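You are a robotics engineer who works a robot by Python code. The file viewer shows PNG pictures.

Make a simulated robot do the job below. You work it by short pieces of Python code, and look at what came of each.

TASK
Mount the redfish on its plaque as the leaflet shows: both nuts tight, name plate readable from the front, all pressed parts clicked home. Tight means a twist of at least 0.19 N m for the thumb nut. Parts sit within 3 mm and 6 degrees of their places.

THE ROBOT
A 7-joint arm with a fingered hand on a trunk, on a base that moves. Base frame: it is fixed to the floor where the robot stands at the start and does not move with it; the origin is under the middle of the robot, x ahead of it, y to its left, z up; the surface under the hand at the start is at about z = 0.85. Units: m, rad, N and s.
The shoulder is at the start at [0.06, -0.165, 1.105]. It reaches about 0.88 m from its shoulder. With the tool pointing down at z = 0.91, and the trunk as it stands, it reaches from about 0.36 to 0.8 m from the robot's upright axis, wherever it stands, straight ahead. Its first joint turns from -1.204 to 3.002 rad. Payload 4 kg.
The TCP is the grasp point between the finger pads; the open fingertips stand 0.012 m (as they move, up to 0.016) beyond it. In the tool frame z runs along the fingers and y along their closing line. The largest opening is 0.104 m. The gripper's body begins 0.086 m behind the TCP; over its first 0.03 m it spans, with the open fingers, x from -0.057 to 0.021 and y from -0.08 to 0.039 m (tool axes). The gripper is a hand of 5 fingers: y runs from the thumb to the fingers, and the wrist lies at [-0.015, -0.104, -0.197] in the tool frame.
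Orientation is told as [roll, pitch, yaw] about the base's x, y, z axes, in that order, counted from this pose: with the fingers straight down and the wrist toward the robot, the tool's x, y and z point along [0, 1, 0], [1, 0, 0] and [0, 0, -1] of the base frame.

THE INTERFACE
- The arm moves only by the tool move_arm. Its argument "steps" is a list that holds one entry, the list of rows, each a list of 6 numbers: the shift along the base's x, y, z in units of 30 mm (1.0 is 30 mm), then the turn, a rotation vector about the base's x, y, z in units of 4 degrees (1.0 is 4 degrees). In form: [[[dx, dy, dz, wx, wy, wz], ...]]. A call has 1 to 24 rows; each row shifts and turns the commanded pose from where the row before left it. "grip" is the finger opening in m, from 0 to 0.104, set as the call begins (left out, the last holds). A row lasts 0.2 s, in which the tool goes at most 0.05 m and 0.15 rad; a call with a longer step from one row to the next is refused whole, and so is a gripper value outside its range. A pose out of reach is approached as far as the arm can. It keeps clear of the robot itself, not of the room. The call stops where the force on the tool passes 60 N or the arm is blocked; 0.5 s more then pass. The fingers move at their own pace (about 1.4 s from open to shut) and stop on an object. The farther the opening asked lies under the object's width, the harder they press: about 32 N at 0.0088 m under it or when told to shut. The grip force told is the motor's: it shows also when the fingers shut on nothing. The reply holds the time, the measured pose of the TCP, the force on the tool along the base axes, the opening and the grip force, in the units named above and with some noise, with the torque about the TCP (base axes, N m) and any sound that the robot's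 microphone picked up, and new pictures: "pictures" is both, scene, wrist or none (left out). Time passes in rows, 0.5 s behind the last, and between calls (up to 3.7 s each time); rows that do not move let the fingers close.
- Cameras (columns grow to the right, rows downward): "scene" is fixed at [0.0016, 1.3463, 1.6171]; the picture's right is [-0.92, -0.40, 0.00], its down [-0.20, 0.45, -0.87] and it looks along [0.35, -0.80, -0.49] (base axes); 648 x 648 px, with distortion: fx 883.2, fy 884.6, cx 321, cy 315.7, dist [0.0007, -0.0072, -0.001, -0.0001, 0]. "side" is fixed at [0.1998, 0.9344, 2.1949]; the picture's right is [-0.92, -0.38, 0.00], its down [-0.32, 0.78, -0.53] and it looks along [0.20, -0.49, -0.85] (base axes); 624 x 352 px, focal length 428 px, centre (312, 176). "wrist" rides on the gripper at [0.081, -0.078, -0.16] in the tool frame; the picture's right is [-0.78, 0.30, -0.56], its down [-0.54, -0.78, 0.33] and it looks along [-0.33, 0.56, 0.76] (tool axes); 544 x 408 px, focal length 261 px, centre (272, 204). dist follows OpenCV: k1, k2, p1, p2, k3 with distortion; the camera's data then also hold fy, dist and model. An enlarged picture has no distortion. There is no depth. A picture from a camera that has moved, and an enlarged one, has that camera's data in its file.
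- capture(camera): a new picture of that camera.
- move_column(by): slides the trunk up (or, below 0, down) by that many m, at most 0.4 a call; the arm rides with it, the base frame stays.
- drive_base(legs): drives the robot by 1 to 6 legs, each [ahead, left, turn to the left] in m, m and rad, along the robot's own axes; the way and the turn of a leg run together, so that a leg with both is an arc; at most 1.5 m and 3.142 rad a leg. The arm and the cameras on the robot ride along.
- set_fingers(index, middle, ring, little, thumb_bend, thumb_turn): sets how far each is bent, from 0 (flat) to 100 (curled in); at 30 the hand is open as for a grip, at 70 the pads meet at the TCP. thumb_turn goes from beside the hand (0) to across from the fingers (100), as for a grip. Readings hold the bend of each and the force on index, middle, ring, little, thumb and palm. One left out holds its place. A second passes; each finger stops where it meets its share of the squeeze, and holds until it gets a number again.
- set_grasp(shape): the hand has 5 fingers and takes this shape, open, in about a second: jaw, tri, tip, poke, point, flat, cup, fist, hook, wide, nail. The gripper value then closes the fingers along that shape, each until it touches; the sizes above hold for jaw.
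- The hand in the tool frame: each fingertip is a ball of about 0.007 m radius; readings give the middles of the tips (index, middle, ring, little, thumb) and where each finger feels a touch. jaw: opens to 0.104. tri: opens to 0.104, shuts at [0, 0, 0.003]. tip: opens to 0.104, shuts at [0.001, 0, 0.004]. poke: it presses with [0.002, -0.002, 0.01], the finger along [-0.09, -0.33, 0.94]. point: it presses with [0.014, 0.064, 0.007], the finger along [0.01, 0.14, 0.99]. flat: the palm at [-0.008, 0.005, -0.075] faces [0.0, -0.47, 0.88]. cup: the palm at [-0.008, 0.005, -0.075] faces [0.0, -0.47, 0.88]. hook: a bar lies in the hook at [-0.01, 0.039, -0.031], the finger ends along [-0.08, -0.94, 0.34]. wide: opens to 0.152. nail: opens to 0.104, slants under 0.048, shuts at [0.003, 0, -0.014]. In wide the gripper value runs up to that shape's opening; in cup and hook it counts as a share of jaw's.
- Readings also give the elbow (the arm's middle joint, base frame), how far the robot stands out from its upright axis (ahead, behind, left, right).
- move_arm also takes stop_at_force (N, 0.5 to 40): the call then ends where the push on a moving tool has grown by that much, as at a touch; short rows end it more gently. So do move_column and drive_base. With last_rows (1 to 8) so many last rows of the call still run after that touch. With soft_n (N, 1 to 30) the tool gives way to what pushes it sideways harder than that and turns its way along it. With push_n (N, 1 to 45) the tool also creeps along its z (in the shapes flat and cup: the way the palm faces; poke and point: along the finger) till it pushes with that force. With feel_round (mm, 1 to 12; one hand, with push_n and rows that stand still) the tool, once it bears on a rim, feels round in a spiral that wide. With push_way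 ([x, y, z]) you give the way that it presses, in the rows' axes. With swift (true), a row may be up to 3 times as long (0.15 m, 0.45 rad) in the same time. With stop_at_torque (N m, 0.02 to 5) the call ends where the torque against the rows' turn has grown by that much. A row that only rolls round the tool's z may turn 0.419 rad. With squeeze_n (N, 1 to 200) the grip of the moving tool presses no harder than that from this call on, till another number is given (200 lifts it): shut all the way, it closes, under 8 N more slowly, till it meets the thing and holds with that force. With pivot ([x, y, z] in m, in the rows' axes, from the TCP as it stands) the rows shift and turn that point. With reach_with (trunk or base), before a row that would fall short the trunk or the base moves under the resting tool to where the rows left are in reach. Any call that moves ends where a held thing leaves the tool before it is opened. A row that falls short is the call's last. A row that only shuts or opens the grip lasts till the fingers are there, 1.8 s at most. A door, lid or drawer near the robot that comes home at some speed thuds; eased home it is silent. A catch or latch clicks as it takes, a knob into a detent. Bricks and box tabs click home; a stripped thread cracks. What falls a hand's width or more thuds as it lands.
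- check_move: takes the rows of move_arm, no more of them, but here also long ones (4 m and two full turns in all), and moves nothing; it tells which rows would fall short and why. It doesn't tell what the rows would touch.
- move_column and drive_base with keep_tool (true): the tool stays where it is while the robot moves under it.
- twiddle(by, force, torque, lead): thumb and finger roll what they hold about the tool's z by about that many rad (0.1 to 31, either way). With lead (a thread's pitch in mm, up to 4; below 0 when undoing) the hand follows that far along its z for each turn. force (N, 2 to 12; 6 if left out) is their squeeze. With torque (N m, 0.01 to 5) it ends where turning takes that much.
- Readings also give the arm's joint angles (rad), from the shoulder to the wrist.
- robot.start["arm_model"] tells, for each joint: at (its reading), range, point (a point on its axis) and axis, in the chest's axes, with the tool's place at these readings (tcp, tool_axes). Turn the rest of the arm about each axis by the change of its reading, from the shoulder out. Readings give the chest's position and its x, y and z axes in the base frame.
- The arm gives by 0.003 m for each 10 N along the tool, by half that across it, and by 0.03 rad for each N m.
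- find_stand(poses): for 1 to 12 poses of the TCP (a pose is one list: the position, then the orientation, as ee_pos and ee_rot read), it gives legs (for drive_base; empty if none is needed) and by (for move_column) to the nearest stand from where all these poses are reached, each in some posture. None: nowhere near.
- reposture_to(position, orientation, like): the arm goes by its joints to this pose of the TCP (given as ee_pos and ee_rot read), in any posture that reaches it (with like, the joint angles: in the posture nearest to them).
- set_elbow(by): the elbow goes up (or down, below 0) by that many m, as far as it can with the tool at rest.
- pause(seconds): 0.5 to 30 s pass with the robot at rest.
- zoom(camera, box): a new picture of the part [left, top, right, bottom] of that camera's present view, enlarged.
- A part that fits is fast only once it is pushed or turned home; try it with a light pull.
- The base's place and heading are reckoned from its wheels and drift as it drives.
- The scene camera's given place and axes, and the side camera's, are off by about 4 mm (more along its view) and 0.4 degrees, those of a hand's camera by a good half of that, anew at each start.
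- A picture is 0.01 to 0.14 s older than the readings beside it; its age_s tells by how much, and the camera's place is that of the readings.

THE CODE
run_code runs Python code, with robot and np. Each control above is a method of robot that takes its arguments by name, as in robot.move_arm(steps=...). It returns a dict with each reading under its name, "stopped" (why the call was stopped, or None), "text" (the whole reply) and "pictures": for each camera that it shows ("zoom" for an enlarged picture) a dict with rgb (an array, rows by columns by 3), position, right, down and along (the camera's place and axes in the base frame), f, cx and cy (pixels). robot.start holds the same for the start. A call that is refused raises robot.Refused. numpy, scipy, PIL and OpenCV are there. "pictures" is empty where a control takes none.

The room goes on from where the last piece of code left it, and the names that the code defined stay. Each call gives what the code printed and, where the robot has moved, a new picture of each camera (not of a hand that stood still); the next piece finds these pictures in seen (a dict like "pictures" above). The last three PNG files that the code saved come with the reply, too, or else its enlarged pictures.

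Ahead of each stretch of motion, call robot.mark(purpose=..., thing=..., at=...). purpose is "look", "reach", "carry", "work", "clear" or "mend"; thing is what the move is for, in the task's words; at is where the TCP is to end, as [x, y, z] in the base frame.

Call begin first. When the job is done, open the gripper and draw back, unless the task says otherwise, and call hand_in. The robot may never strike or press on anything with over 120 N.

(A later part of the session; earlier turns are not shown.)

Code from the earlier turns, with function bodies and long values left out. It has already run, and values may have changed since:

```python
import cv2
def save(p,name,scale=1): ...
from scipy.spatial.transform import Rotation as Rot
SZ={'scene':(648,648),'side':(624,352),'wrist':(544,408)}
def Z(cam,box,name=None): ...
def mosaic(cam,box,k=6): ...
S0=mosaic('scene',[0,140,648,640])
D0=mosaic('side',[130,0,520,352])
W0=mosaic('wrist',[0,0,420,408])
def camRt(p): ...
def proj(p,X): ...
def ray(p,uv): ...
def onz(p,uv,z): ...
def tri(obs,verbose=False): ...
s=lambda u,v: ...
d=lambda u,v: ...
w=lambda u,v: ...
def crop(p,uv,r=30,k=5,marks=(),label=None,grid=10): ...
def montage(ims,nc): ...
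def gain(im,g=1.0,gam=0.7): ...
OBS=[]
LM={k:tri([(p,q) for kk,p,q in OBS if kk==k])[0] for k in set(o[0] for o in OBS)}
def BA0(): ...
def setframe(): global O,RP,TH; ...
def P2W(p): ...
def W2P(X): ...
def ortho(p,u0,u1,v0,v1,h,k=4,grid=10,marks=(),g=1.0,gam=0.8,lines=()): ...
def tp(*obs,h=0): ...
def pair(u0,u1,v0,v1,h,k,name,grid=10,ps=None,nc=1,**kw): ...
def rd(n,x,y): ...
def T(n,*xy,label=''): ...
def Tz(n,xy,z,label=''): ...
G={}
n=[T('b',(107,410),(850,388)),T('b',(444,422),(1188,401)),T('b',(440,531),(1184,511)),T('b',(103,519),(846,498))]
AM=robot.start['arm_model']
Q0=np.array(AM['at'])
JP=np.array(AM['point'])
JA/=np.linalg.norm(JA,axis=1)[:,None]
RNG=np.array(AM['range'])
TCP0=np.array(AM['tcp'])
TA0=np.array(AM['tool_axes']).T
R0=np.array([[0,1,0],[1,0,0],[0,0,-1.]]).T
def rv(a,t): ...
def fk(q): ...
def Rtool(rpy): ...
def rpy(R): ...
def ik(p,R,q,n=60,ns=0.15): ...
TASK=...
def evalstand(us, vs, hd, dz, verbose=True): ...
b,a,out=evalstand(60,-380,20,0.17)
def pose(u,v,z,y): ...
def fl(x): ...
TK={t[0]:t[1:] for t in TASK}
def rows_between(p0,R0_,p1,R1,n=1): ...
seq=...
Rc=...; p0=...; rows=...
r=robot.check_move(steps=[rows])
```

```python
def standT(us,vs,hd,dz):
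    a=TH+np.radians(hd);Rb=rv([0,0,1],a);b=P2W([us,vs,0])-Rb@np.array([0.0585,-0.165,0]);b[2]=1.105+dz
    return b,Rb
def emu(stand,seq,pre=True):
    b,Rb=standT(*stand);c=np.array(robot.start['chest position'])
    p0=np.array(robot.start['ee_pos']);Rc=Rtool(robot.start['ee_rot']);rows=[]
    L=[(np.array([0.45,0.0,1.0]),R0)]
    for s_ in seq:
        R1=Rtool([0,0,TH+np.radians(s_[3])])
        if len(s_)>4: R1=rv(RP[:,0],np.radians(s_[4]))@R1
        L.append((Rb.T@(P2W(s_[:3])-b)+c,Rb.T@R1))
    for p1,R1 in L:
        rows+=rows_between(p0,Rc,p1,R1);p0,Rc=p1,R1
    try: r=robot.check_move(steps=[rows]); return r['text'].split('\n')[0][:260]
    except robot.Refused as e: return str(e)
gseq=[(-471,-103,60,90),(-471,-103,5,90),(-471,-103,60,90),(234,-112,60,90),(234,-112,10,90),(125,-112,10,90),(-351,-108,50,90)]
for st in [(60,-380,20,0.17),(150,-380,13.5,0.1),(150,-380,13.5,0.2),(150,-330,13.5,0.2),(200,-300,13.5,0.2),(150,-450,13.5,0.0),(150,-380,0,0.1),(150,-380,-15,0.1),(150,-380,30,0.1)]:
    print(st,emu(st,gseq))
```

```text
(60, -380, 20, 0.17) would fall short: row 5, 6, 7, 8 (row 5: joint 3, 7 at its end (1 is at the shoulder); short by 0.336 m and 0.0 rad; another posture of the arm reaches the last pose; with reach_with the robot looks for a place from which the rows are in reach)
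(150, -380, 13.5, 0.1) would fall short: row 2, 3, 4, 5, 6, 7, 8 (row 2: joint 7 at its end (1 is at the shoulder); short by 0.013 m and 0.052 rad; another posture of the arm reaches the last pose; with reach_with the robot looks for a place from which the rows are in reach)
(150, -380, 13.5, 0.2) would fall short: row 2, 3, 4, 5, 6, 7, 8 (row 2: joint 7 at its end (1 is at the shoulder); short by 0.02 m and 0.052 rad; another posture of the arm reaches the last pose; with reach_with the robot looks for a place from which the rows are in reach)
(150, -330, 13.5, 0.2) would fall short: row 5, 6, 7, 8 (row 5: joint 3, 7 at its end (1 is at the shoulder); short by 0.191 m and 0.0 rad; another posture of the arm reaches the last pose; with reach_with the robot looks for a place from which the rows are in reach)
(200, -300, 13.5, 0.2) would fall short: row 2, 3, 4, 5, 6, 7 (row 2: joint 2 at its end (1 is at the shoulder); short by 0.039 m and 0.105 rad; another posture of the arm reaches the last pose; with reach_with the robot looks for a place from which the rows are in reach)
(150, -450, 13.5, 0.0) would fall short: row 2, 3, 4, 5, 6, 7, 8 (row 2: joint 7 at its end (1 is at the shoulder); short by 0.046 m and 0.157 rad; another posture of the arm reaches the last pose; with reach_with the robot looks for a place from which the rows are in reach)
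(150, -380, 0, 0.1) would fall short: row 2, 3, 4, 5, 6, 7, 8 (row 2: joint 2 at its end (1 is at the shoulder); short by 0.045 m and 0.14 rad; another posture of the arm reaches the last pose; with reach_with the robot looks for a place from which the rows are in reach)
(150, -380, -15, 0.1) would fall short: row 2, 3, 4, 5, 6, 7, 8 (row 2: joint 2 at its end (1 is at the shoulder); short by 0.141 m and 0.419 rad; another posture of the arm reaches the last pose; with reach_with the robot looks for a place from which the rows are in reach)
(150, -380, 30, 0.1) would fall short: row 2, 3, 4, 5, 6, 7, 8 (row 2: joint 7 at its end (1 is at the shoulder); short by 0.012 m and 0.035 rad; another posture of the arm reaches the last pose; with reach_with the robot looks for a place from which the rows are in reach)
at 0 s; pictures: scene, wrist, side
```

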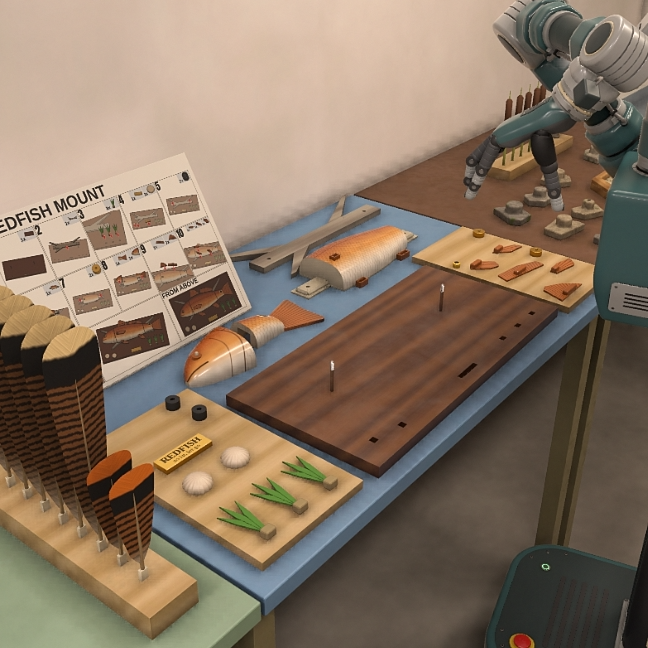

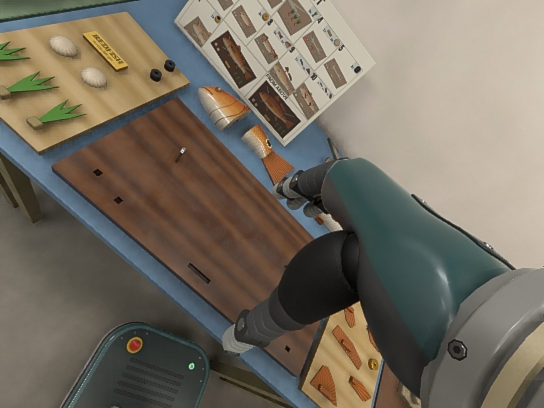

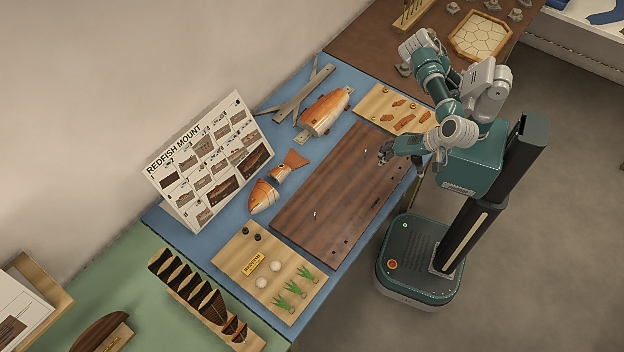

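```python
WC_T=TA0.T@(JP[5]-TCP0);SH=JP[1]
print(WC_T)
def sub_angle(a,v1,v2):
    v1=v1-a*(a@v1);v2=v2-a*(a@v2);return np.arctan2(a@np.cross(v1,v2),v1@v2)
def two_axis(a1,a2,p,q):
    # R(a1,t1)R(a2,t2)p=q
    c=a1@a2;al=(c*(a2@p)-a1@q)/(c*c-1);be=(c*(a1@q)-a2@p)/(c*c-1);n=np.cross(a1,a2)
    g2=(p@p-al*al-be*be-2*al*be*c)/(n@n)
    if g2<0: return []
    return [(sub_angle(a1,z,q),sub_angle(a2,p,z)) for z in (al*a1+be*a2+s*np.sqrt(g2)*n for s in (1,-1))]
def wrapj(x,i):
    m=RNG[i].mean();return (x-m+np.pi)%(2*np.pi)-np.pi+m
from scipy.optimize import brentq
def allik(p,R,j3s=np.arange(-2.5,2.51,0.1)):
    Wc=p+R@WC_T;dist=np.linalg.norm(Wc-SH)
    f4=lambda t:np.linalg.norm(JP[3]+rv(JA[3],t-Q0[3])@(JP[5]-JP[3])-SH)-dist
    if f4(0.15)<0 or f4(2.513)>0: return []
    q4=brentq(f4,0.15,2.513);R4=rv(JA[3],q4-Q0[3]);w4=JP[3]+R4@(JP[5]-JP[3])-SH;out=[]
    for q3 in j3s:
        R3=rv(JA[2],q3-Q0[2])
        for t1,t2 in two_axis(JA[0],JA[1],R3@w4,Wc-SH):
            Ra=rv(JA[0],t1)@rv(JA[1],t2)@R3@R4;Rw=Ra.T@R@TA0.T
            for t5,t6 in two_axis(JA[4],JA[5],JA[6],Rw@JA[6]):
                R7=(rv(JA[4],t5)@rv(JA[5],t6)).T@Rw;t7=Rot.from_matrix(R7).as_rotvec()@JA[6]
                q=np.array([wrapj(x,i) for i,x in enumerate(Q0+np.array([t1,t2,q3-Q0[2],q4-Q0[3],t5,t6,t7]))])
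                m=np.minimum(q-RNG[:,0],RNG[:,1]-q)
                if m.min()>0: out.append((q,m.min(),SH+rv(JA[0],t1)@rv(JA[1],t2)@R3@(JP[3]-SH)))
    return out
def show(stand,names,zmin=1.0):
    b,Rb=standT(*stand)
    for nm in names:
        u,v,z,y=TK[nm];p=Rb.T@(P2W([u,v,z])-b);R=Rb.T@Rtool([0,0,TH+np.radians(y)])
        S=[s_ for s_ in allik(p,R) if s_[2][2]+b[2]>zmin and (s_[2][0]>0.2 or s_[2][1]<-0.2)]
        line='%6s '%nm
        for sg in (1,-1):
            Ss=[s_ for s_ in S if s_[0][5]*sg>0 and s_[0][2]<0.3]
            if Ss:
                q,m,e=max(Ss,key=lambda s_:min(s_[1],0.6)-0.05*abs(s_[0][2]+1.1)); line+=' | m=%.2f %s ez=%.2f'%(m,np.round(q,1),e[2]+b[2])
            else: line+=' |'+' '*55
        print(line)
show((100,-380,13.5,0.15),[t[0] for t in TASK])
```

```text
[-0.015  -0.1045 -0.1973]
   grL  | m=0.11 [ 0.8 -0.3 -1.1  1.1 -2.4  1.1  2.9] ez=1.04 | m=0.22 [ 1.1 -0.2 -1.5  1.1  1.1 -0.9 -0. ] ez=1.10
   grR  | m=0.36 [ 1.5  0.1 -2.1  1.6 -2.   0.4 -2.6] ez=1.23 | m=0.59 [ 1.   0.2 -1.5  1.6  1.  -0.9  0.1] ez=1.09
    g1  | m=0.39 [ 0.5  1.6 -1.1  2.1 -1.2  0.6  2. ] ez=1.25 | m=0.39 [ 0.5  1.6 -1.1  2.1  1.9 -0.6 -1.2] ez=1.25
    g3  | m=0.59 [ 0.3  1.8 -1.1  1.9 -0.7  0.7  1.3] ez=1.30 | m=0.59 [ 0.9  1.7 -1.6  1.9  2.3 -0.8 -1.7] ez=1.28
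    np  |                                                        |                                                       
  slot  | m=0.04 [ 1.6  0.7 -2.5  2.5 -2.8  1.5 -0.7] ez=1.25 | m=0.04 [ 0.3  0.9 -1.1  2.5  0.1 -1.7  1.5] ez=1.05
   shL  | m=0.16 [ 1.1 -0.2 -1.5  0.9 -2.4  0.9 -2.4] ez=1.12 | m=0.16 [ 1.1 -0.2 -1.5  0.9  0.7 -0.9  0.8] ez=1.12
    h1  | m=0.23 [ 1.5  0.3 -2.1  2.  -2.6  1.1 -1.5] ez=1.22 | m=0.47 [ 0.7  0.4 -1.3  2.   0.3 -1.4  0.9] ez=1.02
   sp1  | m=0.26 [ 1.2 -0.1 -1.4  0.6 -2.3  0.8 -2.5] ez=1.14 | m=0.26 [ 1.2 -0.1 -1.4  0.6  0.8 -0.8  0.6] ez=1.14
   st1  | m=0.44 [ 1.7  0.5 -2.1  2.  -2.4  1.  -1.6] ez=1.28 | m=0.56 [ 0.8  0.5 -1.1  2.   0.5 -1.4  0.9] ez=1.06
   st2  | m=0.28 [ 0.7  1.4 -1.1  2.2 -2.5  1.1 -1.9] ez=1.21 | m=0.28 [ 0.7  1.4 -1.1  2.2  0.6 -1.1  1.3] ez=1.21
  body  | m=0.41 [ 1.5  0.9 -2.1  1.  -1.6  0.4 -2.6] ez=1.22 | m=0.96 [ 1.   0.9 -1.1  1.   1.1 -0.7  0.4] ez=1.14
 bodyP  | m=0.32 [ 1.3  0.9 -1.7  2.2 -2.5  1.4 -1.5] ez=1.20 | m=0.32 [ 0.8  0.9 -1.1  2.2  0.5 -1.6  1.4] ez=1.10
  nutF  | m=0.35 [ 0.8  1.4 -1.3  1.2 -1.8  0.5 -2.7] ez=1.22 | m=1.12 [ 0.6  1.4 -1.1  1.2  1.3 -0.5  0.5] ez=1.21
  nutN  | m=0.61 [ 1.   1.8 -1.7  1.6 -2.3  0.3 -2.1] ez=1.29 | m=0.74 [ 0.1  1.8 -1.1  1.6  0.4 -0.2  1.7] ez=1.33
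  head  | m=0.55 [ 1.3  0.1 -1.8  0.9 -2.3  1.  -1.8] ez=1.17 | m=0.56 [ 1.2  0.2 -1.5  0.9  0.7 -1.   1.2] ez=1.13
 headP  | m=0.49 [ 1.6  0.4 -2.   1.9 -2.4  1.4 -1.2] ez=1.24 | m=0.57 [ 1.5  0.4 -1.9  1.9  0.7 -1.4  1.9] ez=1.22
  tail  | m=0.61 [ 1.4  0.4 -1.9  1.1 -2.3  0.9 -1.8] ez=1.19 | m=0.81 [ 1.   0.4 -1.1  1.1  0.5 -1.1  1. ] ez=1.09
 tailP  | m=0.29 [ 0.7  1.4 -1.1  2.2 -2.6  1.  -1.8] ez=1.21 | m=0.30 [ 0.7  1.4 -1.1  2.2  0.6 -1.   1.3] ez=1.21
   D1+  | m=0.73 [ 0.1  1.8 -1.1  1.6 -0.3  0.9  0.8] ez=1.33 | m=0.50 [ 1.4  1.8 -2.   1.6  2.4 -1.1 -2. ] ez=1.26
   D2+  | m=0.75 [ 0.6  1.5 -1.1  1.2 -0.7  1.3  1.1] ez=1.23 | m=0.61 [-0.1  1.4 -0.3  1.2  2.3 -1.3 -1.9] ez=1.20
  pel+  |                                                        |                                                       
 pect+  | m=0.75 [ 0.4  1.6 -1.1  1.2 -0.5  1.3  0.9] ez=1.26 | m=0.37 [ 1.6  1.6 -2.2  1.2  2.5 -1.3 -2.2] ez=1.24
  D1P+  | m=0.67 [ 1.   0.8 -1.1  1.5 -1.5  1.1  2.3] ez=1.12 | m=0.90 [ 1.   0.8 -1.1  1.5  1.6 -1.1 -0.8] ez=1.12
  anP+  | m=0.51 [ 0.8  1.3 -1.1  2.  -1.4  0.9  2.3] ez=1.19 | m=0.51 [ 0.8  1.3 -1.1  2.   1.8 -0.9 -0.9] ez=1.19
 pelP+  | m=0.37 [ 0.5  0.7 -0.6  2.  -1.9  1.4  2.6] ez=1.02 | m=0.50 [ 0.8  0.9 -1.1  2.   1.4 -1.  -0.4] ez=1.11
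   D1-  | m=0.33 [ 0.3  1.7 -1.1  2.2 -2.4  1.4 -0.5] ez=1.29 | m=0.33 [ 0.3  1.7 -1.1  2.2  0.8 -1.4  2.6] ez=1.29
   D2-  | m=0.51 [ 0.7  1.5 -1.2  1.8 -2.3  1.5 -0.8] ez=1.23 | m=0.51 [ 0.7  1.5 -1.2  1.8  0.8 -1.5  2.3] ez=1.23
  pel-  | m=0.61 [ 1.   1.4 -1.4  1.4 -2.3  1.4 -1.1] ez=1.21 | m=0.60 [ 0.9  1.4 -1.3  1.4  0.9 -1.4  2.1] ez=1.21
 pect-  | m=0.60 [ 0.3  1.7 -1.   1.9 -2.3  1.3 -0.8] ez=1.29 | m=0.61 [ 0.4  1.7 -1.1  1.9  0.9 -1.3  2.4] ez=1.28
  D1P-  | m=0.37 [ 1.7  0.2 -2.2  1.3 -1.5  1.6 -0.3] ez=1.28 | m=0.17 [ 1.5  0.3 -1.9  1.3  1.4 -1.8  2.8] ez=1.23
  anP-  | m=0.32 [ 1.7  0.7 -2.2  2.  -1.7  1.7  0. ] ez=1.29 |                                                       
 pelP-  | m=0.37 [ 1.7  0.2 -2.2  1.7 -1.4  1.6  0.1] ez=1.30 |                                                       
   eye  | m=0.60 [ 0.6  1.5 -1.1  1.7 -2.1  0.5 -2.4] ez=1.23 | m=0.86 [ 0.6  1.5 -1.1  1.7  1.  -0.5  0.7] ez=1.23
  eyeP  | m=0.57 [ 1.6  0.3 -1.9  1.8 -2.3  1.4 -1.2] ez=1.25 | m=0.57 [ 1.6  0.3 -1.9  1.8  0.8 -1.4  1.9] ez=1.25
at 0 s; pictures: none, as the robot has not moved
```

```python
ch=np.array(robot.start['chest position'])
def sols(u,v,z,y,ch=ch,Rb=np.eye(3),sg=-1):
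    p=Rb.T@(P2W([u,v,z])-ch);R=Rb.T@Rtool([0,0,TH+np.radians(y)])
    return [s_ for s_ in allik(p,R) if s_[0][5]*sg>0 and s_[0][2]<0.6]
for tgt in [(288,403,130,-1.2),(288,403,-3,-1.2),(-17,20,100,0),(-17,20,17,0)]:
    print(tgt)
    for q,m,e in sols(*tgt)[::2]: print('  ',np.round(q,2),round(m,2),np.round(e+ch,2))
q0=np.array(robot.start['joint angles'])
S=sols(288,380,130,-1.2);q1=min(S,key=lambda s_:abs(s_[0][2]+1.2))[0];print(q1)
for t in np.linspace(0,1,11):
    P,R,ps,ax=fk(q0+(q1-q0)*t);print(np.round(W2P(P+ch)),np.round(np.degrees(rpy(R))),np.round(W2P(ps[5]+ch)),np.round(W2P(ps[3]+ch)))
```

```text
(288, 403, 130, -1.2)
   [ 2.23  0.5  -2.5   1.31  1.76 -0.81  0.96] 0.07 [ 0.31 -0.32  1.28]
   [ 2.14  0.59 -2.3   1.31  1.6  -0.93  0.97] 0.27 [ 0.31 -0.34  1.25]
   [ 2.04  0.65 -2.1   1.31  1.47 -1.04  0.97] 0.47 [ 0.32 -0.36  1.22]
   [ 1.93  0.69 -1.9   1.31  1.35 -1.14  0.95] 0.67 [ 0.32 -0.37  1.2 ]
   [ 1.81  0.71 -1.7   1.31  1.24 -1.23  0.92] 0.78 [ 0.32 -0.37  1.17]
   [ 1.7   0.71 -1.5   1.31  1.13 -1.32  0.88] 0.69 [ 0.33 -0.37  1.14]
   [ 1.58  0.69 -1.3   1.31  1.02 -1.4   0.84] 0.6 [ 0.33 -0.37  1.11]
   [ 1.46  0.66 -1.1   1.31  0.9  -1.49  0.78] 0.52 [ 0.34 -0.36  1.09]
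   [ 1.36  0.61 -0.9   1.31  0.77 -1.57  0.71] 0.44 [ 0.34 -0.35  1.06]
   [ 1.27  0.53 -0.7   1.31  0.63 -1.64  0.62] 0.37 [ 0.35 -0.33  1.03]
   [ 1.19  0.43 -0.5   1.31  0.46 -1.71  0.51] 0.3 [ 0.36 -0.3   1.01]
   [ 1.13  0.31 -0.3   1.31  0.26 -1.76  0.38] 0.25 [ 0.36 -0.26  0.99]
   [ 1.11  0.17 -0.1   1.31  0.04 -1.78  0.23] 0.23 [ 0.37 -0.22  0.97]
   [ 1.11  0.02  0.1   1.31 -0.18 -1.77  0.07] 0.24 [ 0.37 -0.18  0.97]
   [ 1.13 -0.12  0.3   1.31 -0.4  -1.72 -0.08] 0.28 [ 0.37 -0.13  0.98]
   [ 1.19 -0.25  0.5   1.31 -0.6  -1.65 -0.21] 0.15 [ 0.37 -0.09  1.  ]
(288, 403, -3, -1.2)
   [ 2.    0.52 -2.5   1.34  1.46 -0.66  1.23] 0.07 [ 0.34 -0.32  1.22]
   [ 1.91  0.6  -2.3   1.34  1.34 -0.78  1.2 ] 0.27 [ 0.34 -0.34  1.19]
   [ 1.8   0.66 -2.1   1.34  1.23 -0.88  1.15] 0.47 [ 0.33 -0.36  1.16]
   [ 1.69  0.7  -1.9   1.34  1.14 -0.98  1.1 ] 0.67 [ 0.33 -0.37  1.13]
   [ 1.57  0.72 -1.7   1.34  1.05 -1.07  1.05] 0.87 [ 0.33 -0.38  1.1 ]
   [ 1.45  0.73 -1.5   1.34  0.96 -1.15  0.99] 0.86 [ 0.33 -0.38  1.07]
   [ 1.33  0.71 -1.3   1.34  0.86 -1.22  0.93] 0.78 [ 0.32 -0.37  1.05]
   [ 1.21  0.68 -1.1   1.34  0.76 -1.3   0.86] 0.71 [ 0.32 -0.36  1.02]
   [ 1.11  0.62 -0.9   1.34  0.65 -1.37  0.77] 0.64 [ 0.32 -0.35  0.99]
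   [ 1.01  0.54 -0.7   1.34  0.53 -1.43  0.67] 0.57 [ 0.32 -0.33  0.96]
   [ 0.93  0.44 -0.5   1.34  0.38 -1.49  0.56] 0.52 [ 0.32 -0.3   0.93]
   [ 0.87  0.32 -0.3   1.34  0.22 -1.53  0.42] 0.47 [ 0.32 -0.27  0.91]
   [ 0.84  0.17 -0.1   1.34  0.04 -1.55  0.27] 0.45 [ 0.32 -0.22  0.9 ]
   [ 0.84  0.02  0.1   1.34 -0.15 -1.54  0.11] 0.43 [ 0.33 -0.18  0.9 ]
   [ 0.87 -0.12  0.3   1.34 -0.34 -1.51 -0.05] 0.28 [ 0.33 -0.13  0.9 ]
   [ 0.93 -0.25  0.5   1.34 -0.5  -1.44 -0.19] 0.15 [ 0.34 -0.09  0.92]
(-17, 20, 100, 0)
   [ 2.74 -0.36 -2.2   1.89  2.03 -0.83  2.03] 0.04 [ 0.19 -0.03  1.39]
   [ 2.42 -0.17 -2.    1.89  1.71 -1.19  2.16] 0.23 [ 0.29 -0.09  1.35]
   [ 2.13 -0.08 -1.8   1.89  1.49 -1.51  2.17] 0.32 [ 0.35 -0.12  1.28]
   [ 1.86 -0.04 -1.6   1.89  1.29 -1.79  2.12] 0.21 [ 0.38 -0.13  1.2 ]
(-17, 20, 17, 0)
   [ 2.43 -0.38 -2.2   1.9   1.66 -0.95  2.34] 0.02 [ 0.27 -0.02  1.33]
   [ 2.09 -0.18 -2.    1.9   1.4  -1.34  2.32] 0.22 [ 0.35 -0.08  1.26]
   [ 1.8  -0.08 -1.8   1.9   1.19 -1.66  2.24] 0.32 [ 0.39 -0.12  1.18]
   [ 1.52 -0.05 -1.6   1.9   0.96 -1.92  2.09] 0.09 [ 0.4  -0.13  1.09]
[ 1.5113  0.7276 -1.2     1.4262  0.9698 -1.4826  0.8698]
[ -30. -172.  314.] [ 0. -0.  0.] [   9. -271.  511.] [239. -50. 482.]
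[ -60. -214.  323.] [18. 27. -2.] [  17. -210.  533.] [264. -16. 467.]
[ -89. -239.  381.] [41. 56.  3.] [  29. -145.  545.] [290.  14. 448.]
[-113. -216.  471.] [125.  78.  70.] [ 46. -79. 547.] [318.  40. 424.]
[-122. -129.  559.] [-156.   54.  133.] [ 68. -13. 539.] [346.  62. 397.]
[-107.   12.  609.] [-136.   20.  134.] [ 95.  51. 522.] [376.  78. 369.]
[-63. 173. 595.] [-118.  -13.  123.] [127. 110. 495.] [406.  89. 339.]
[  8. 316. 515.] [-90. -40.  98.] [164. 164. 461.] [437.  93. 309.]
[ 99. 405. 389.] [-42. -47.  48.] [205. 210. 421.] [468.  92. 279.]
[196. 424. 249.] [ -9. -28.   9.] [251. 247. 375.] [499.  85. 252.]
[288. 380. 130.] [ -0.  -0. -15.] [301. 275. 327.] [529.  73. 228.]
at 0 s; pictures: none, as the robot has not moved
```

```python
def swing(q0,q1,verbose=False):
    Ps=[];
    for t in np.linspace(0,1,21):
        P,R,ps,ax=fk(q0+(q1-q0)*t);Ps.append(P)
        if verbose and round(t*20)%2==0: print(np.round(W2P(P+ch)),np.round(np.degrees(rpy(R))),np.round(W2P(ps[5]+ch)),np.round(W2P(ps[3]+ch)))
    Ps=np.array(Ps);a,b=Ps[0],Ps[-1];d_=(b-a);tt=np.clip((Ps-a)@d_/max(d_@d_,1e-9),0,1)
    return np.linalg.norm(Ps-a-tt[:,None]*d_,axis=1).max()
for tgt in [(180,200,220,0),(180,200,160,0),(220,280,160,0),(150,150,200,0),(180,200,200,30),(288,380,130,0)]:
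    R_=sorted([(round(swing(q0,q),3),round(m,2),list(np.round(q,2))) for q,m,e in sols(*tgt) if m>0.15])
    print(tgt,R_[0])
# from half-way in the present branch
for mid in [(80,30,250,0),(130,120,220,0)]:
  for qa,ma,ea in sols(*mid,sg=1)[2:14:3]:
    for tgt in [(250,330,150,0)]:
        R_=sorted([(round(swing(qa,q),3),round(m,2),list(np.round(q,2))) for q,m,e in sols(*tgt) if m>0.15])
        print(mid,np.round(qa,2),R_[0])
```

```text
(180, 200, 220, 0) (np.float64(0.204), np.float64(0.17), [np.float64(2.67), np.float64(0.39), np.float64(-2.4), np.float64(1.88), np.float64(1.82), np.float64(-1.0), np.float64(1.41)])
(180, 200, 160, 0) (np.float64(0.185), np.float64(0.17), [np.float64(2.56), np.float64(0.41), np.float64(-2.4), np.float64(1.96), np.float64(1.63), np.float64(-0.97), np.float64(1.59)])
(220, 280, 160, 0) (np.float64(0.237), np.float64(0.17), [np.float64(2.43), np.float64(0.52), np.float64(-2.4), np.float64(1.75), np.float64(1.6), np.float64(-0.97), np.float64(1.35)])
(150, 150, 200, 0) (np.float64(0.165), np.float64(0.17), [np.float64(2.74), np.float64(0.27), np.float64(-2.4), np.float64(2.0), np.float64(1.86), np.float64(-0.94), np.float64(1.58)])
(180, 200, 200, 30) (np.float64(0.201), np.float64(0.17), [np.float64(2.61), np.float64(0.56), np.float64(-2.4), np.float64(1.92), np.float64(1.85), np.float64(-0.76), np.float64(0.84)])
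(288, 380, 130, 0) (np.float64(0.301), np.float64(0.17), [np.float64(2.23), np.float64(0.59), np.float64(-2.4), np.float64(1.43), np.float64(1.62), np.float64(-0.88), np.float64(1.02)])
(80, 30, 250, 0) [ 2.67  0.23 -1.9   1.99 -1.21  1.35 -1.33] (np.float64(0.228), np.float64(0.17), [np.float64(2.34), np.float64(0.56), np.float64(-2.4), np.float64(1.6), np.float64(1.6), np.float64(-0.93), np.float64(1.19)])
(80, 30, 250, 0) [ 2.36  0.28 -1.6   1.99 -1.41  1.66 -1.25] (np.float64(0.217), np.float64(0.17), [np.float64(2.34), np.float64(0.56), np.float64(-2.4), np.float64(1.6), np.float64(1.6), np.float64(-0.93), np.float64(1.19)])
(80, 30, 250, 0) [ 2.04  0.25 -1.3   1.99 -1.6   1.98 -1.23] (np.float64(0.212), np.float64(0.17), [np.float64(2.34), np.float64(0.56), np.float64(-2.4), np.float64(1.6), np.float64(1.6), np.float64(-0.93), np.float64(1.19)])
(130, 120, 220, 0) [ 2.77  0.25 -2.3   2.   -1.23  1.02 -1.53] (np.float64(0.215), np.float64(0.17), [np.float64(2.34), np.float64(0.56), np.float64(-2.4), np.float64(1.6), np.float64(1.6), np.float64(-0.93), np.float64(1.19)])
(130, 120, 220, 0) [ 2.5   0.42 -2.    2.   -1.44  1.33 -1.45] (np.float64(0.206), np.float64(0.17), [np.float64(2.34), np.float64(0.56), np.float64(-2.4), np.float64(1.6), np.float64(1.6), np.float64(-0.93), np.float64(1.19)])
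(130, 120, 220, 0) [ 2.23  0.49 -1.7   2.   -1.6   1.6  -1.44] (np.float64(0.202), np.float64(0.17), [np.float64(2.34), np.float64(0.56), np.float64(-2.4), np.float64(1.6), np.float64(1.6), np.float64(-0.93), np.float64(1.19)])
(130, 120, 220, 0) [ 1.96  0.48 -1.4   2.   -1.76  1.85 -1.47] (np.float64(0.203), np.float64(0.17), [np.float64(2.34), np.float64(0.56), np.float64(-2.4), np.float64(1.6), np.float64(1.6), np.float64(-0.93), np.float64(1.19)])
at 0 s; pictures: none, as the robot has not moved
```

```python
LOG=[];last=robot.start
def brief(r):
    p=W2P(r['ee_pos']);e=np.degrees(np.array(r['ee_rot'])-[0,0,TH])
    print('t=%.1f P=%s rot=%s F=%s M=%s w=%.1f ff=%.1f stop=%s'%(r['t'],np.round(p,1),np.round(e,2),r['ft_force'],r['moment'],1000*r['gripper_width'],r['finger_force'],r['stopped']))
    known=('t','ee_pos','ee_rot','ft_force','moment','gripper_width','finger_force','shape','bend','finger forces','fingertips','joint angles','elbow','trunk travel left (down, up)','robot x, y, heading','stands out','chest position','chest axes')
    for l in r['text'].split('\n'):
        if l.split(':')[0] not in known: print('   >',l)
def do(name,quiet=False,**kw):
    global last
    r=getattr(robot,name)(**kw);LOG.append((name,kw,{k:v for k,v in r.items() if k!='pictures'}));last=r
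    if not quiet: brief(r)
    return r
def hand(): print('bend',last['bend'],'forces',last['finger forces'],'\ntips',np.round(np.array(last['fingertips'])*1000,1).tolist(),'\nq',last['joint angles'],'elbow',last['elbow'],'chest',last['chest position'])
def mark(purpose,thing,P): robot.mark(purpose=purpose,thing=thing,at=fl(np.round(P2W(P[:3]),4)))
S=sols(150,150,200,0);q1=min(S,key=lambda s_:abs(s_[0][2]+2.3))[0];print(q1,swing(q0,q1,True))
mark('reach','driftwood',(288,403,-3))
try:
    r=do('reposture_to',position=fl(P2W([150,150,200])),orientation=[0,0,float(TH)],like=fl(q1));hand()
except robot.Refused as e: print('refused',e)
```

```text
[ -30. -172.  314.] [ 0. -0.  0.] [   9. -271.  511.] [239. -50. 482.]
[ -35. -215.  277.] [  7.  20. -11.] [   5. -244.  495.] [257. -47. 490.]
[ -47. -255.  267.] [  6.  43. -33.] [   4. -214.  480.] [276. -45. 497.]
[ -74. -273.  281.] [-18.  60. -78.] [   8. -181.  467.] [296. -44. 503.]
[-111. -254.  307.] [ -61.   54. -144.] [  17. -146.  456.] [316. -43. 509.]
[-143. -192.  331.] [-73.  31. 176.] [  30. -110.  446.] [337. -43. 513.]
[-152.  -99.  340.] [-68.   6. 145.] [ 49. -75. 436.] [358. -44. 516.]
[-123.    6.  327.] [-52. -15. 111.] [ 72. -41. 427.] [379. -45. 519.]
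[-54.  95. 293.] [-28. -23.  68.] [ 99.  -9. 418.] [401. -48. 520.]
[ 43. 148. 246.] [ -7. -16.  25.] [131.  20. 408.] [423. -51. 520.]
[150. 150. 200.] [  0.   0. -13.] [165.  46. 397.] [445. -54. 518.]
[ 2.6588  0.3448 -2.3     1.9972  1.7714 -1.0478  1.6159] 0.17347868144451586
t=4.5 P=[150.4 150.1 199.1] rot=[ 0.34  0.   -0.22] F=[-0.8, -1.0, 0.5] M=[0.03, 0.03, 0.02] w=103.7 ff=0.0 stop=None
bend [30.0, 30.0, 30.0, 30.0, 30.0, 97.0] forces [0.0, 0.0, 0.0, 0.1, 0.0, 0.0] 
tips [[6.0, 58.0, 3.2], [-11.6, 59.3, 3.8], [-28.0, 60.3, 0.5], [-42.6, 56.4, -19.1], [0.2, -59.2, 2.1]] 
q [2.625, 0.377, -2.248, 2.002, 1.738, -1.1, 1.635] elbow [0.2319, -0.2758, 1.3791] chest [0.0018, -0.0011, 1.1049]
at 5 s; pictures: scene, wrist, side
```

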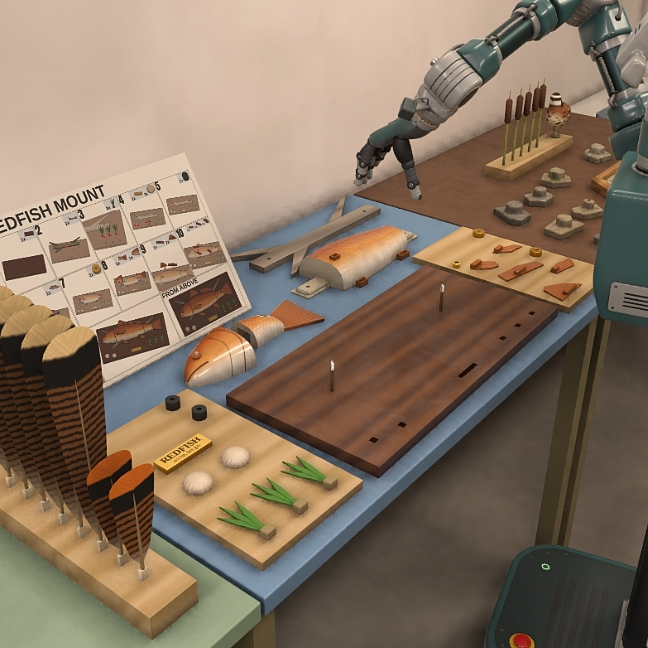

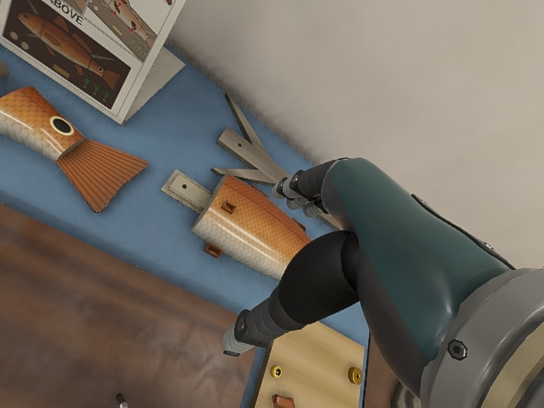

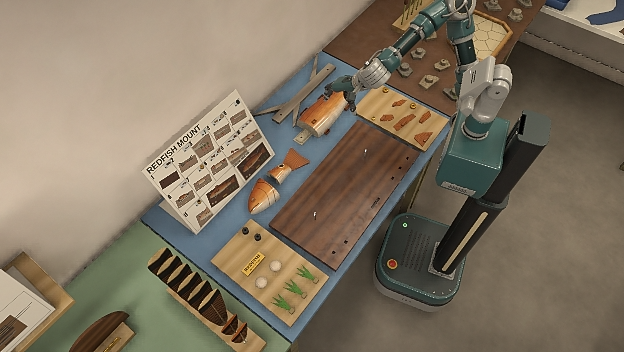

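```python
def camintool(p,r):
    Rt=Rtool(r['ee_rot']);R=np.array([p['right'],p['down'],p['along']]).T
    return Rt.T@(p['position']-np.array(r['ee_pos']))*1000, Rt.T@R
for p,r in [(robot.start['pictures']['wrist'],robot.start),(seen['wrist'],last)]:
    a,b=camintool(p,r);print(a,b.T.ravel())
for i in range(3):
    c=robot.capture(camera='wrist');print(c['text'],c['pictures']['wrist']['position'],c['pictures']['wrist']['along'])
W1=mosaic('wrist',[90,90,380,408],k=4);W1['r']=last
D1=mosaic('side',[345,78,449,150])
pts={'dh1':[128.2,406.4,-6.1],'bh1':G['bh1'],'pect':G['sPect'],'pelv':G['sPelv'],'st2':W2P(LM['st2']),'D':W2P(LM['D']),'TR1':W2P(LM['TR1']),'tongue':[60.3,252.7,-16.4]}
ims=[gain(crop(W1,proj(W1,P2W(P)),r=30,k=4,marks=[proj(W1,P2W(P))],label=k)[0]) for k,P in pts.items()]
save(montage(ims,4),'a.png');save(W1,'b.png')
```

```text
[  79.9     -78.7784 -159.3644] [-0.7759  0.2947 -0.5578 -0.5348 -0.7763  0.3336 -0.3347  0.5572  0.7599]
[  80.4488  -78.035  -160.2202] [-0.7756  0.2967 -0.5572 -0.5351 -0.7774  0.3309 -0.3348  0.5548  0.7617]
taken [0.4321 0.0685 1.2291] [ 0.4608 -0.4522 -0.7637]
taken [0.4321 0.0685 1.2291] [ 0.4608 -0.4522 -0.7637]
taken [0.4321 0.0685 1.2291] [ 0.4608 -0.4522 -0.7637]
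at 5 s; pictures: a.png, b.png
```

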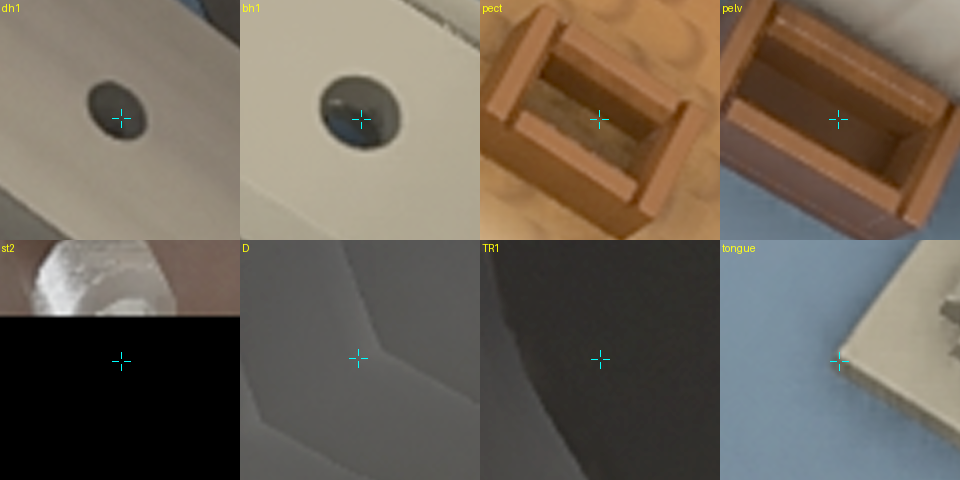

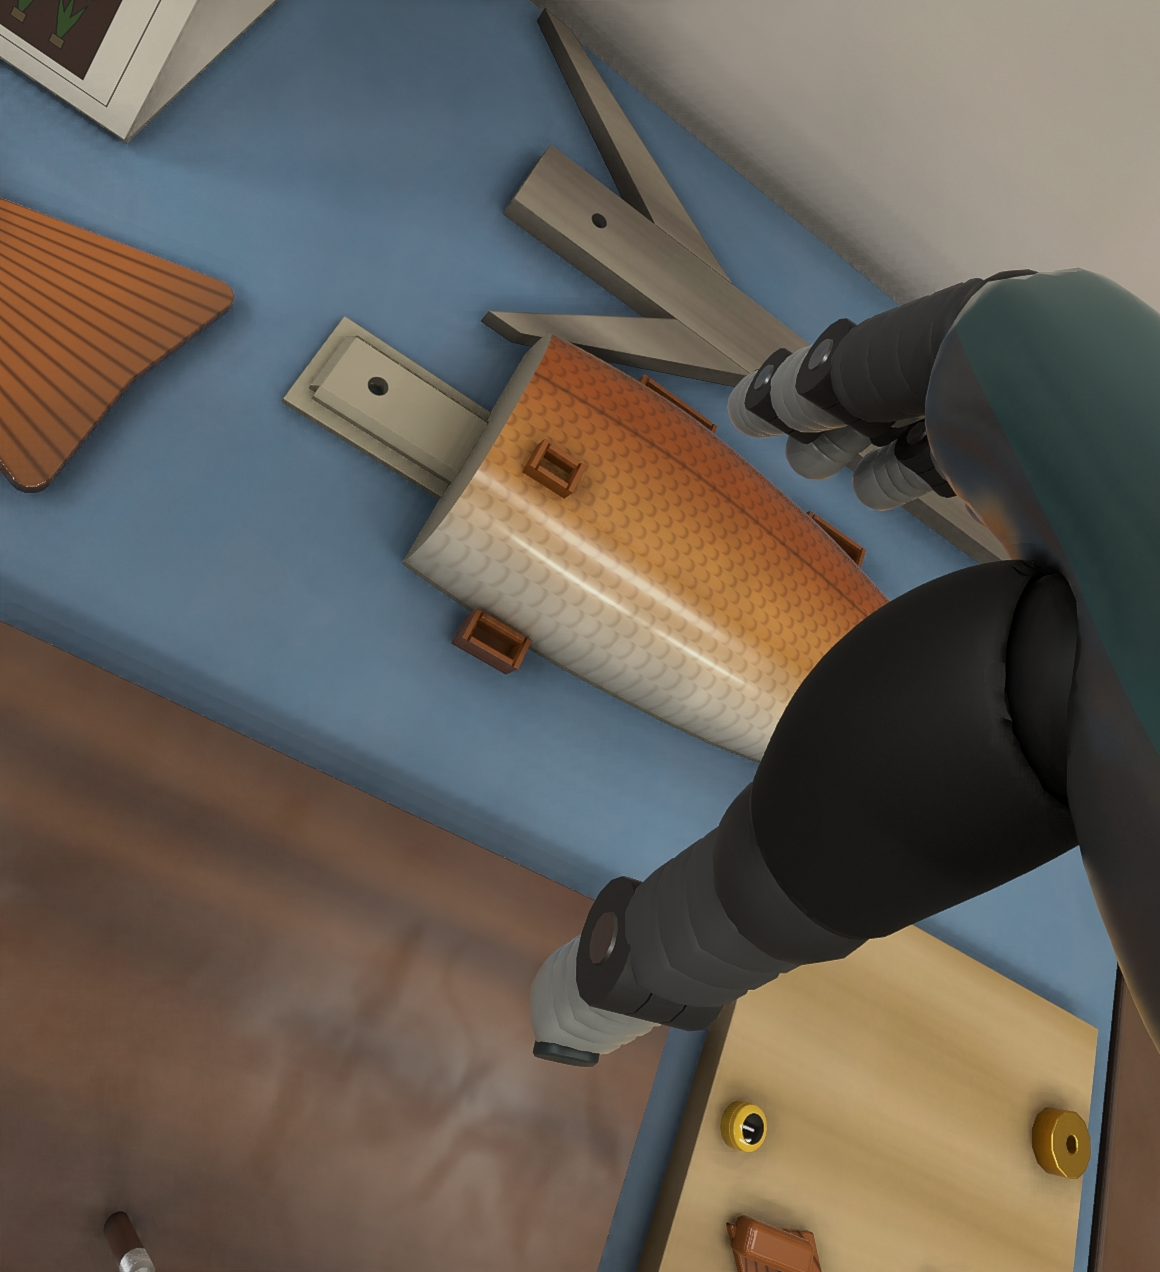

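```python
from scipy.spatial.transform import Slerp
MNT=[camintool(robot.start['pictures']['wrist'],robot.start),camintool(seen['wrist'],last)]
def mount():
    t=np.mean([m[0] for m in MNT],0)/1000;u,s_,vt=np.linalg.svd(np.mean([m[1] for m in MNT],0));return t,u@vt
WP=None
def cur(add=True):
    """tool pose in the world from the wrist camera's data (less noisy than one reading)"""
    global WP
    WP=robot.capture(camera='wrist')['pictures']['wrist'];WP['cam']='wrist'
    if add and cur.t!=last['t'] and len(MNT)<60: MNT.append(camintool(WP,last));cur.t=last['t']
    return toolof(WP)
cur.t=last['t']
def toolof(p):
    t,Rm=mount();Rc=np.array([p['right'],p['down'],p['along']]).T;u,s_,vt=np.linalg.svd(Rc);Rt=u@vt@Rm.T
    return p['position']-Rt@t,Rt
def Ry(y): return Rtool([0,0,TH+np.radians(y)])
def asR(y): return Ry(y) if np.isscalar(y) else y
def where():
    p,R=cur();e=np.degrees(Rot.from_matrix(RP.T@R@(RP.T@Ry(0)).T).as_euler('zxy'))
    print('tool',np.round(W2P(p),2),'yaw,tiltU,tiltV',np.round(e,2));return W2P(p),R
def plan(wps,start=None,vmax=42,acc=14,vend=None,v0=None,rad=40,wmax=0.13,nmax=24):
    """wps: [(u,v,z,yaw or R)], plaque frame mm; rounded corners; eased speed (mm per row)"""
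    p0,Rs=start if start is not None else cur()
    P=[W2P(p0)]+[np.array(w_[:3],float) for w_ in wps];Rl=[Rs]+[asR(w_[3]) for w_ in wps]
    pts=[P[0]];par=[0.0]
    for i in range(1,len(P)):
        if i<len(P)-1:
            a,b=P[i-1]-P[i],P[i+1]-P[i];la,lb=np.linalg.norm(a),np.linalg.norm(b)
            r_=rad[i-1] if not np.isscalar(rad) else rad
            ra=min(r_,la*(0.5 if i>1 else 0.8));rb=min(r_,lb*(0.5 if i<len(P)-2 else 0.8))
            A=P[i]+a/la*ra;B=P[i]+b/lb*rb;sa=i-ra/la;sb=i+rb/lb
            q0_,s0=pts[-1],par[-1]
            for t in np.linspace(0,1,30)[1:]: pts.append(q0_+(A-q0_)*t);par.append(s0+(sa-s0)*t)
            for t in np.linspace(0,1,20)[1:]: pts.append((1-t)**2*A+2*t*(1-t)*P[i]+t*t*B);par.append(sa+(sb-sa)*t)
        else:
            q0_,s0=pts[-1],par[-1]
            for t in np.linspace(0,1,30)[1:]: pts.append(q0_+(P[i]-q0_)*t);par.append(s0+(i-s0)*t)
    pts=np.array(pts);par=np.clip(par,0,len(P)-1);sl=Slerp(np.arange(len(P)),Rot.from_matrix([R@R0.T for R in Rl]));Rr=sl(par)
    ds=np.maximum(np.linalg.norm(np.diff(pts,axis=0),axis=1),(Rr[1:]*Rr[:-1].inv()).magnitude()/wmax*vmax)+1e-9
    S_=np.concatenate([[0],np.cumsum(ds)]);L=S_[-1]
    ve=vend if vend is not None else 2.0;vs=v0 if v0 is not None else 3.0
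    ss=np.linspace(0,L,400);v=np.minimum(vmax,np.minimum(np.sqrt(vs**2+2*acc*ss),np.sqrt(ve**2+2*acc*0.7*(L-ss))))
    tt=np.concatenate([[0],np.cumsum(np.diff(ss)/(0.5*(v[1:]+v[:-1])))]);n=int(min(nmax,max(1,np.ceil(tt[-1]))))
    si=np.interp(np.linspace(0,tt[-1],n+1),tt,ss)
    Pi=np.array([np.interp(si,S_,pts[:,k]) for k in range(3)]).T;Ri=sl(np.interp(si,S_,par))
    dP=np.diff(P2W(Pi),axis=0)/0.03;dR=(Ri[1:]*Ri[:-1].inv()).as_rotvec()/np.radians(4)
    return [fl(np.round(np.concatenate([a,b]),5)) for a,b in zip(dP,dR)]
def go(wps,grip=None,check=True,pk={},**kw):
    rows=plan(wps,**pk)
    if check:
        c=robot.check_move(steps=[rows])['text'].split('\n')[0]
        if c.startswith('would fall'): print('NOT MOVED:',c);return None
    if grip is not None: kw['grip']=grip
    print(len(rows),'rows');r=do('move_arm',steps=[rows],**kw);where();return r
r=go([(270,385,110,-1.2),(285,402.5,45,-1.2)],grip=0.062);hand()
```

```text
12 rows
t=8.0 P=[284.2 403.4  46.4] rot=[-0.23 -0.06 -1.19] F=[-0.4, -0.2, 0.2] M=[0.02, 0.0, 0.02] w=61.1 ff=0.1 stop=None
   > joints allow a turn about the tool's z of: [1.571, -1.571]
tool [284.95 403.59  45.87] yaw,tiltU,tiltV [-1.15  0.07 -0.23]
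bend [47.0, 46.0, 46.0, 46.0, 47.0, 99.0] forces [0.0, 0.0, 0.0, 0.0, 0.0, 0.0] 
tips [[6.5, 38.0, 3.9], [-11.5, 38.1, 3.3], [-27.0, 39.1, -0.6], [-41.9, 39.4, -12.1], [0.0, -38.3, 3.3]] 
q [1.944, 0.642, -2.173, 1.37, 1.342, -0.915, 1.122] elbow [0.3242, -0.3568, 1.1963] chest [0.0039, -0.0015, 1.1049]
at 8 s; pictures: scene, wrist, side
```

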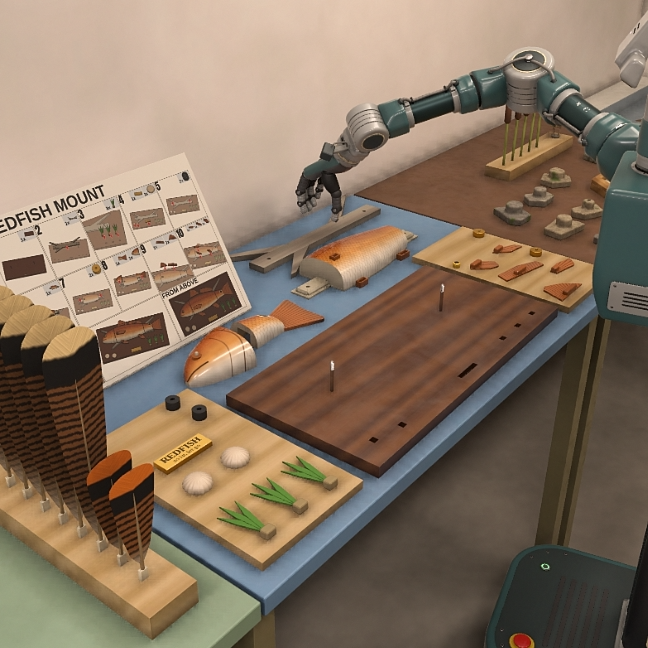

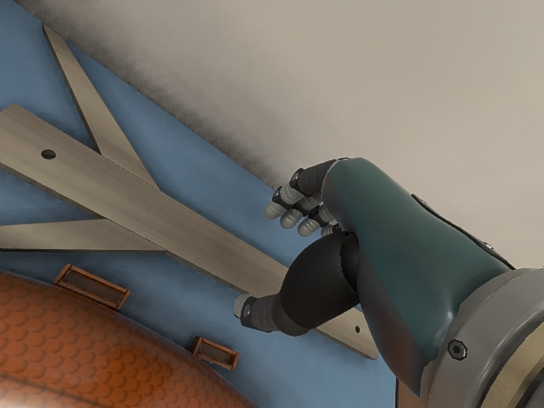

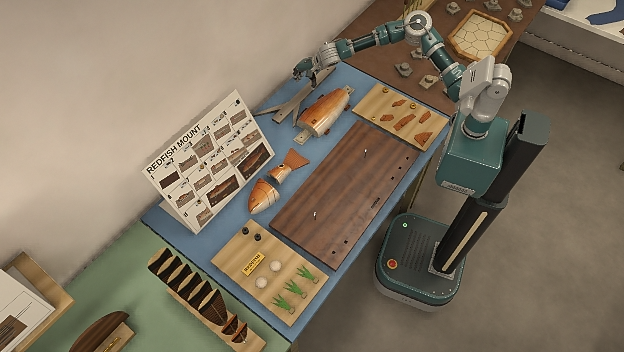

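```python
def base_pic(cam):
    p=robot.capture(camera=cam)['pictures'][cam];p['cam']=cam;return p
def ZP(cam,P,k=6,bp=None):
    """zoom centred on plaque-frame point P"""
    bp=bp or base_pic(cam);q=proj(bp,P2W(P));W,H=SZ[cam];w_,h_=W/k,H/k
    x=min(max(q[0]-w_/2,0),W-w_);y=min(max(q[1]-h_/2,0),H-h_)
    return Z(cam,[x,y,x+w_,y+h_])
def blob(p,P,rmm=6,dark=True,k=12,h=None,thr=None,show=None):
    """centre of a dark round hole near P, in picture coordinates; works in a top-down view"""
    im=ortho(p,P[0]-rmm,P[0]+rmm,P[1]-rmm,P[1]+rmm,P[2],k=k,grid=0,gam=1).astype(np.float32).mean(2)
    n=im.shape[0];yy,xx=np.mgrid[:n,:n];rr=np.hypot(xx-n/2+.5,yy-n/2+.5)
    bg=np.median(im[(rr>n*0.42)&(rr<n*0.5)]);fg=np.median(im[rr<n*0.12])
    t=thr if thr is not None else (bg+fg)/2
    m=((im<t) if dark else (im>t)).astype(np.uint8);cs,_=cv2.findContours(m,cv2.RETR_EXTERNAL,cv2.CHAIN_APPROX_NONE)
    c=max(cs,key=lambda c:cv2.contourArea(c)*(cv2.pointPolygonTest(c,(n/2,n/2),True)>-k));c=cv2.convexHull(c);M=cv2.moments(c)
    x,y=M['m10']/M['m00'],M['m01']/M['m00'];dia=2*np.sqrt(M['m00']/np.pi)/k
    Q=[P[0]-rmm+(x+.5)/k,P[1]+rmm-(y+.5)/k,P[2]]
    if show is not None:
        v=np.dstack([im]*3).astype(np.uint8).copy();cv2.drawContours(v,[c],0,(255,0,255),1);show.append(v)
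    return proj(p,P2W(Q)),np.array(Q),dia
dh1=np.array([128.2,406.4,-6.1]);dh2=np.array([448.4,399.8,-6.1])
W2a=ZP('wrist',dh1);W2b=ZP('wrist',dh2);W2=mosaic('wrist',[0,0,270,408],k=3)
sh=[]
for nm,P,ps in [('dh1',dh1,[S0,D0,W1,W2a]),('dh2',dh2,[S0,D0,W2b]),('bh1',G['bh1'],[S0,D0,W1])]:
    for p in ps:
        q,Q,dia=blob(p,P,show=sh);print(nm,p['cam'],np.round(Q,2),round(dia,2));OBS.append((nm,p,q))
    LM[nm]=P2W(P)
save(montage(sh,5),'a.png');save(W2,'b.png')
save(montage([ortho(p,40,120,440,490,-10,k=8) for p in [S0,D0,W1,W2]],2),'c.png')
```

```text
dh1 scene [128.14 406.21  -6.1 ] 7.62
dh1 side [128.02 406.61  -6.1 ] 7.82
dh1 wrist [127.4  406.98  -6.1 ] 7.67
dh1 wrist [128.7  409.29  -6.1 ] 7.32
dh2 scene [448.32 399.5   -6.1 ] 7.62
dh2 side [448.07 399.79  -6.1 ] 7.69
dh2 wrist [447.96 402.54  -6.1 ] 7.32
bh1 scene [ 85.46 273.29  -9.05] 7.64
bh1 side [ 85.46 273.7   -9.05] 7.76
bh1 wrist [ 85.05 274.22  -9.05] 7.58
at 8 s; pictures: a.png, b.png, c.png
```

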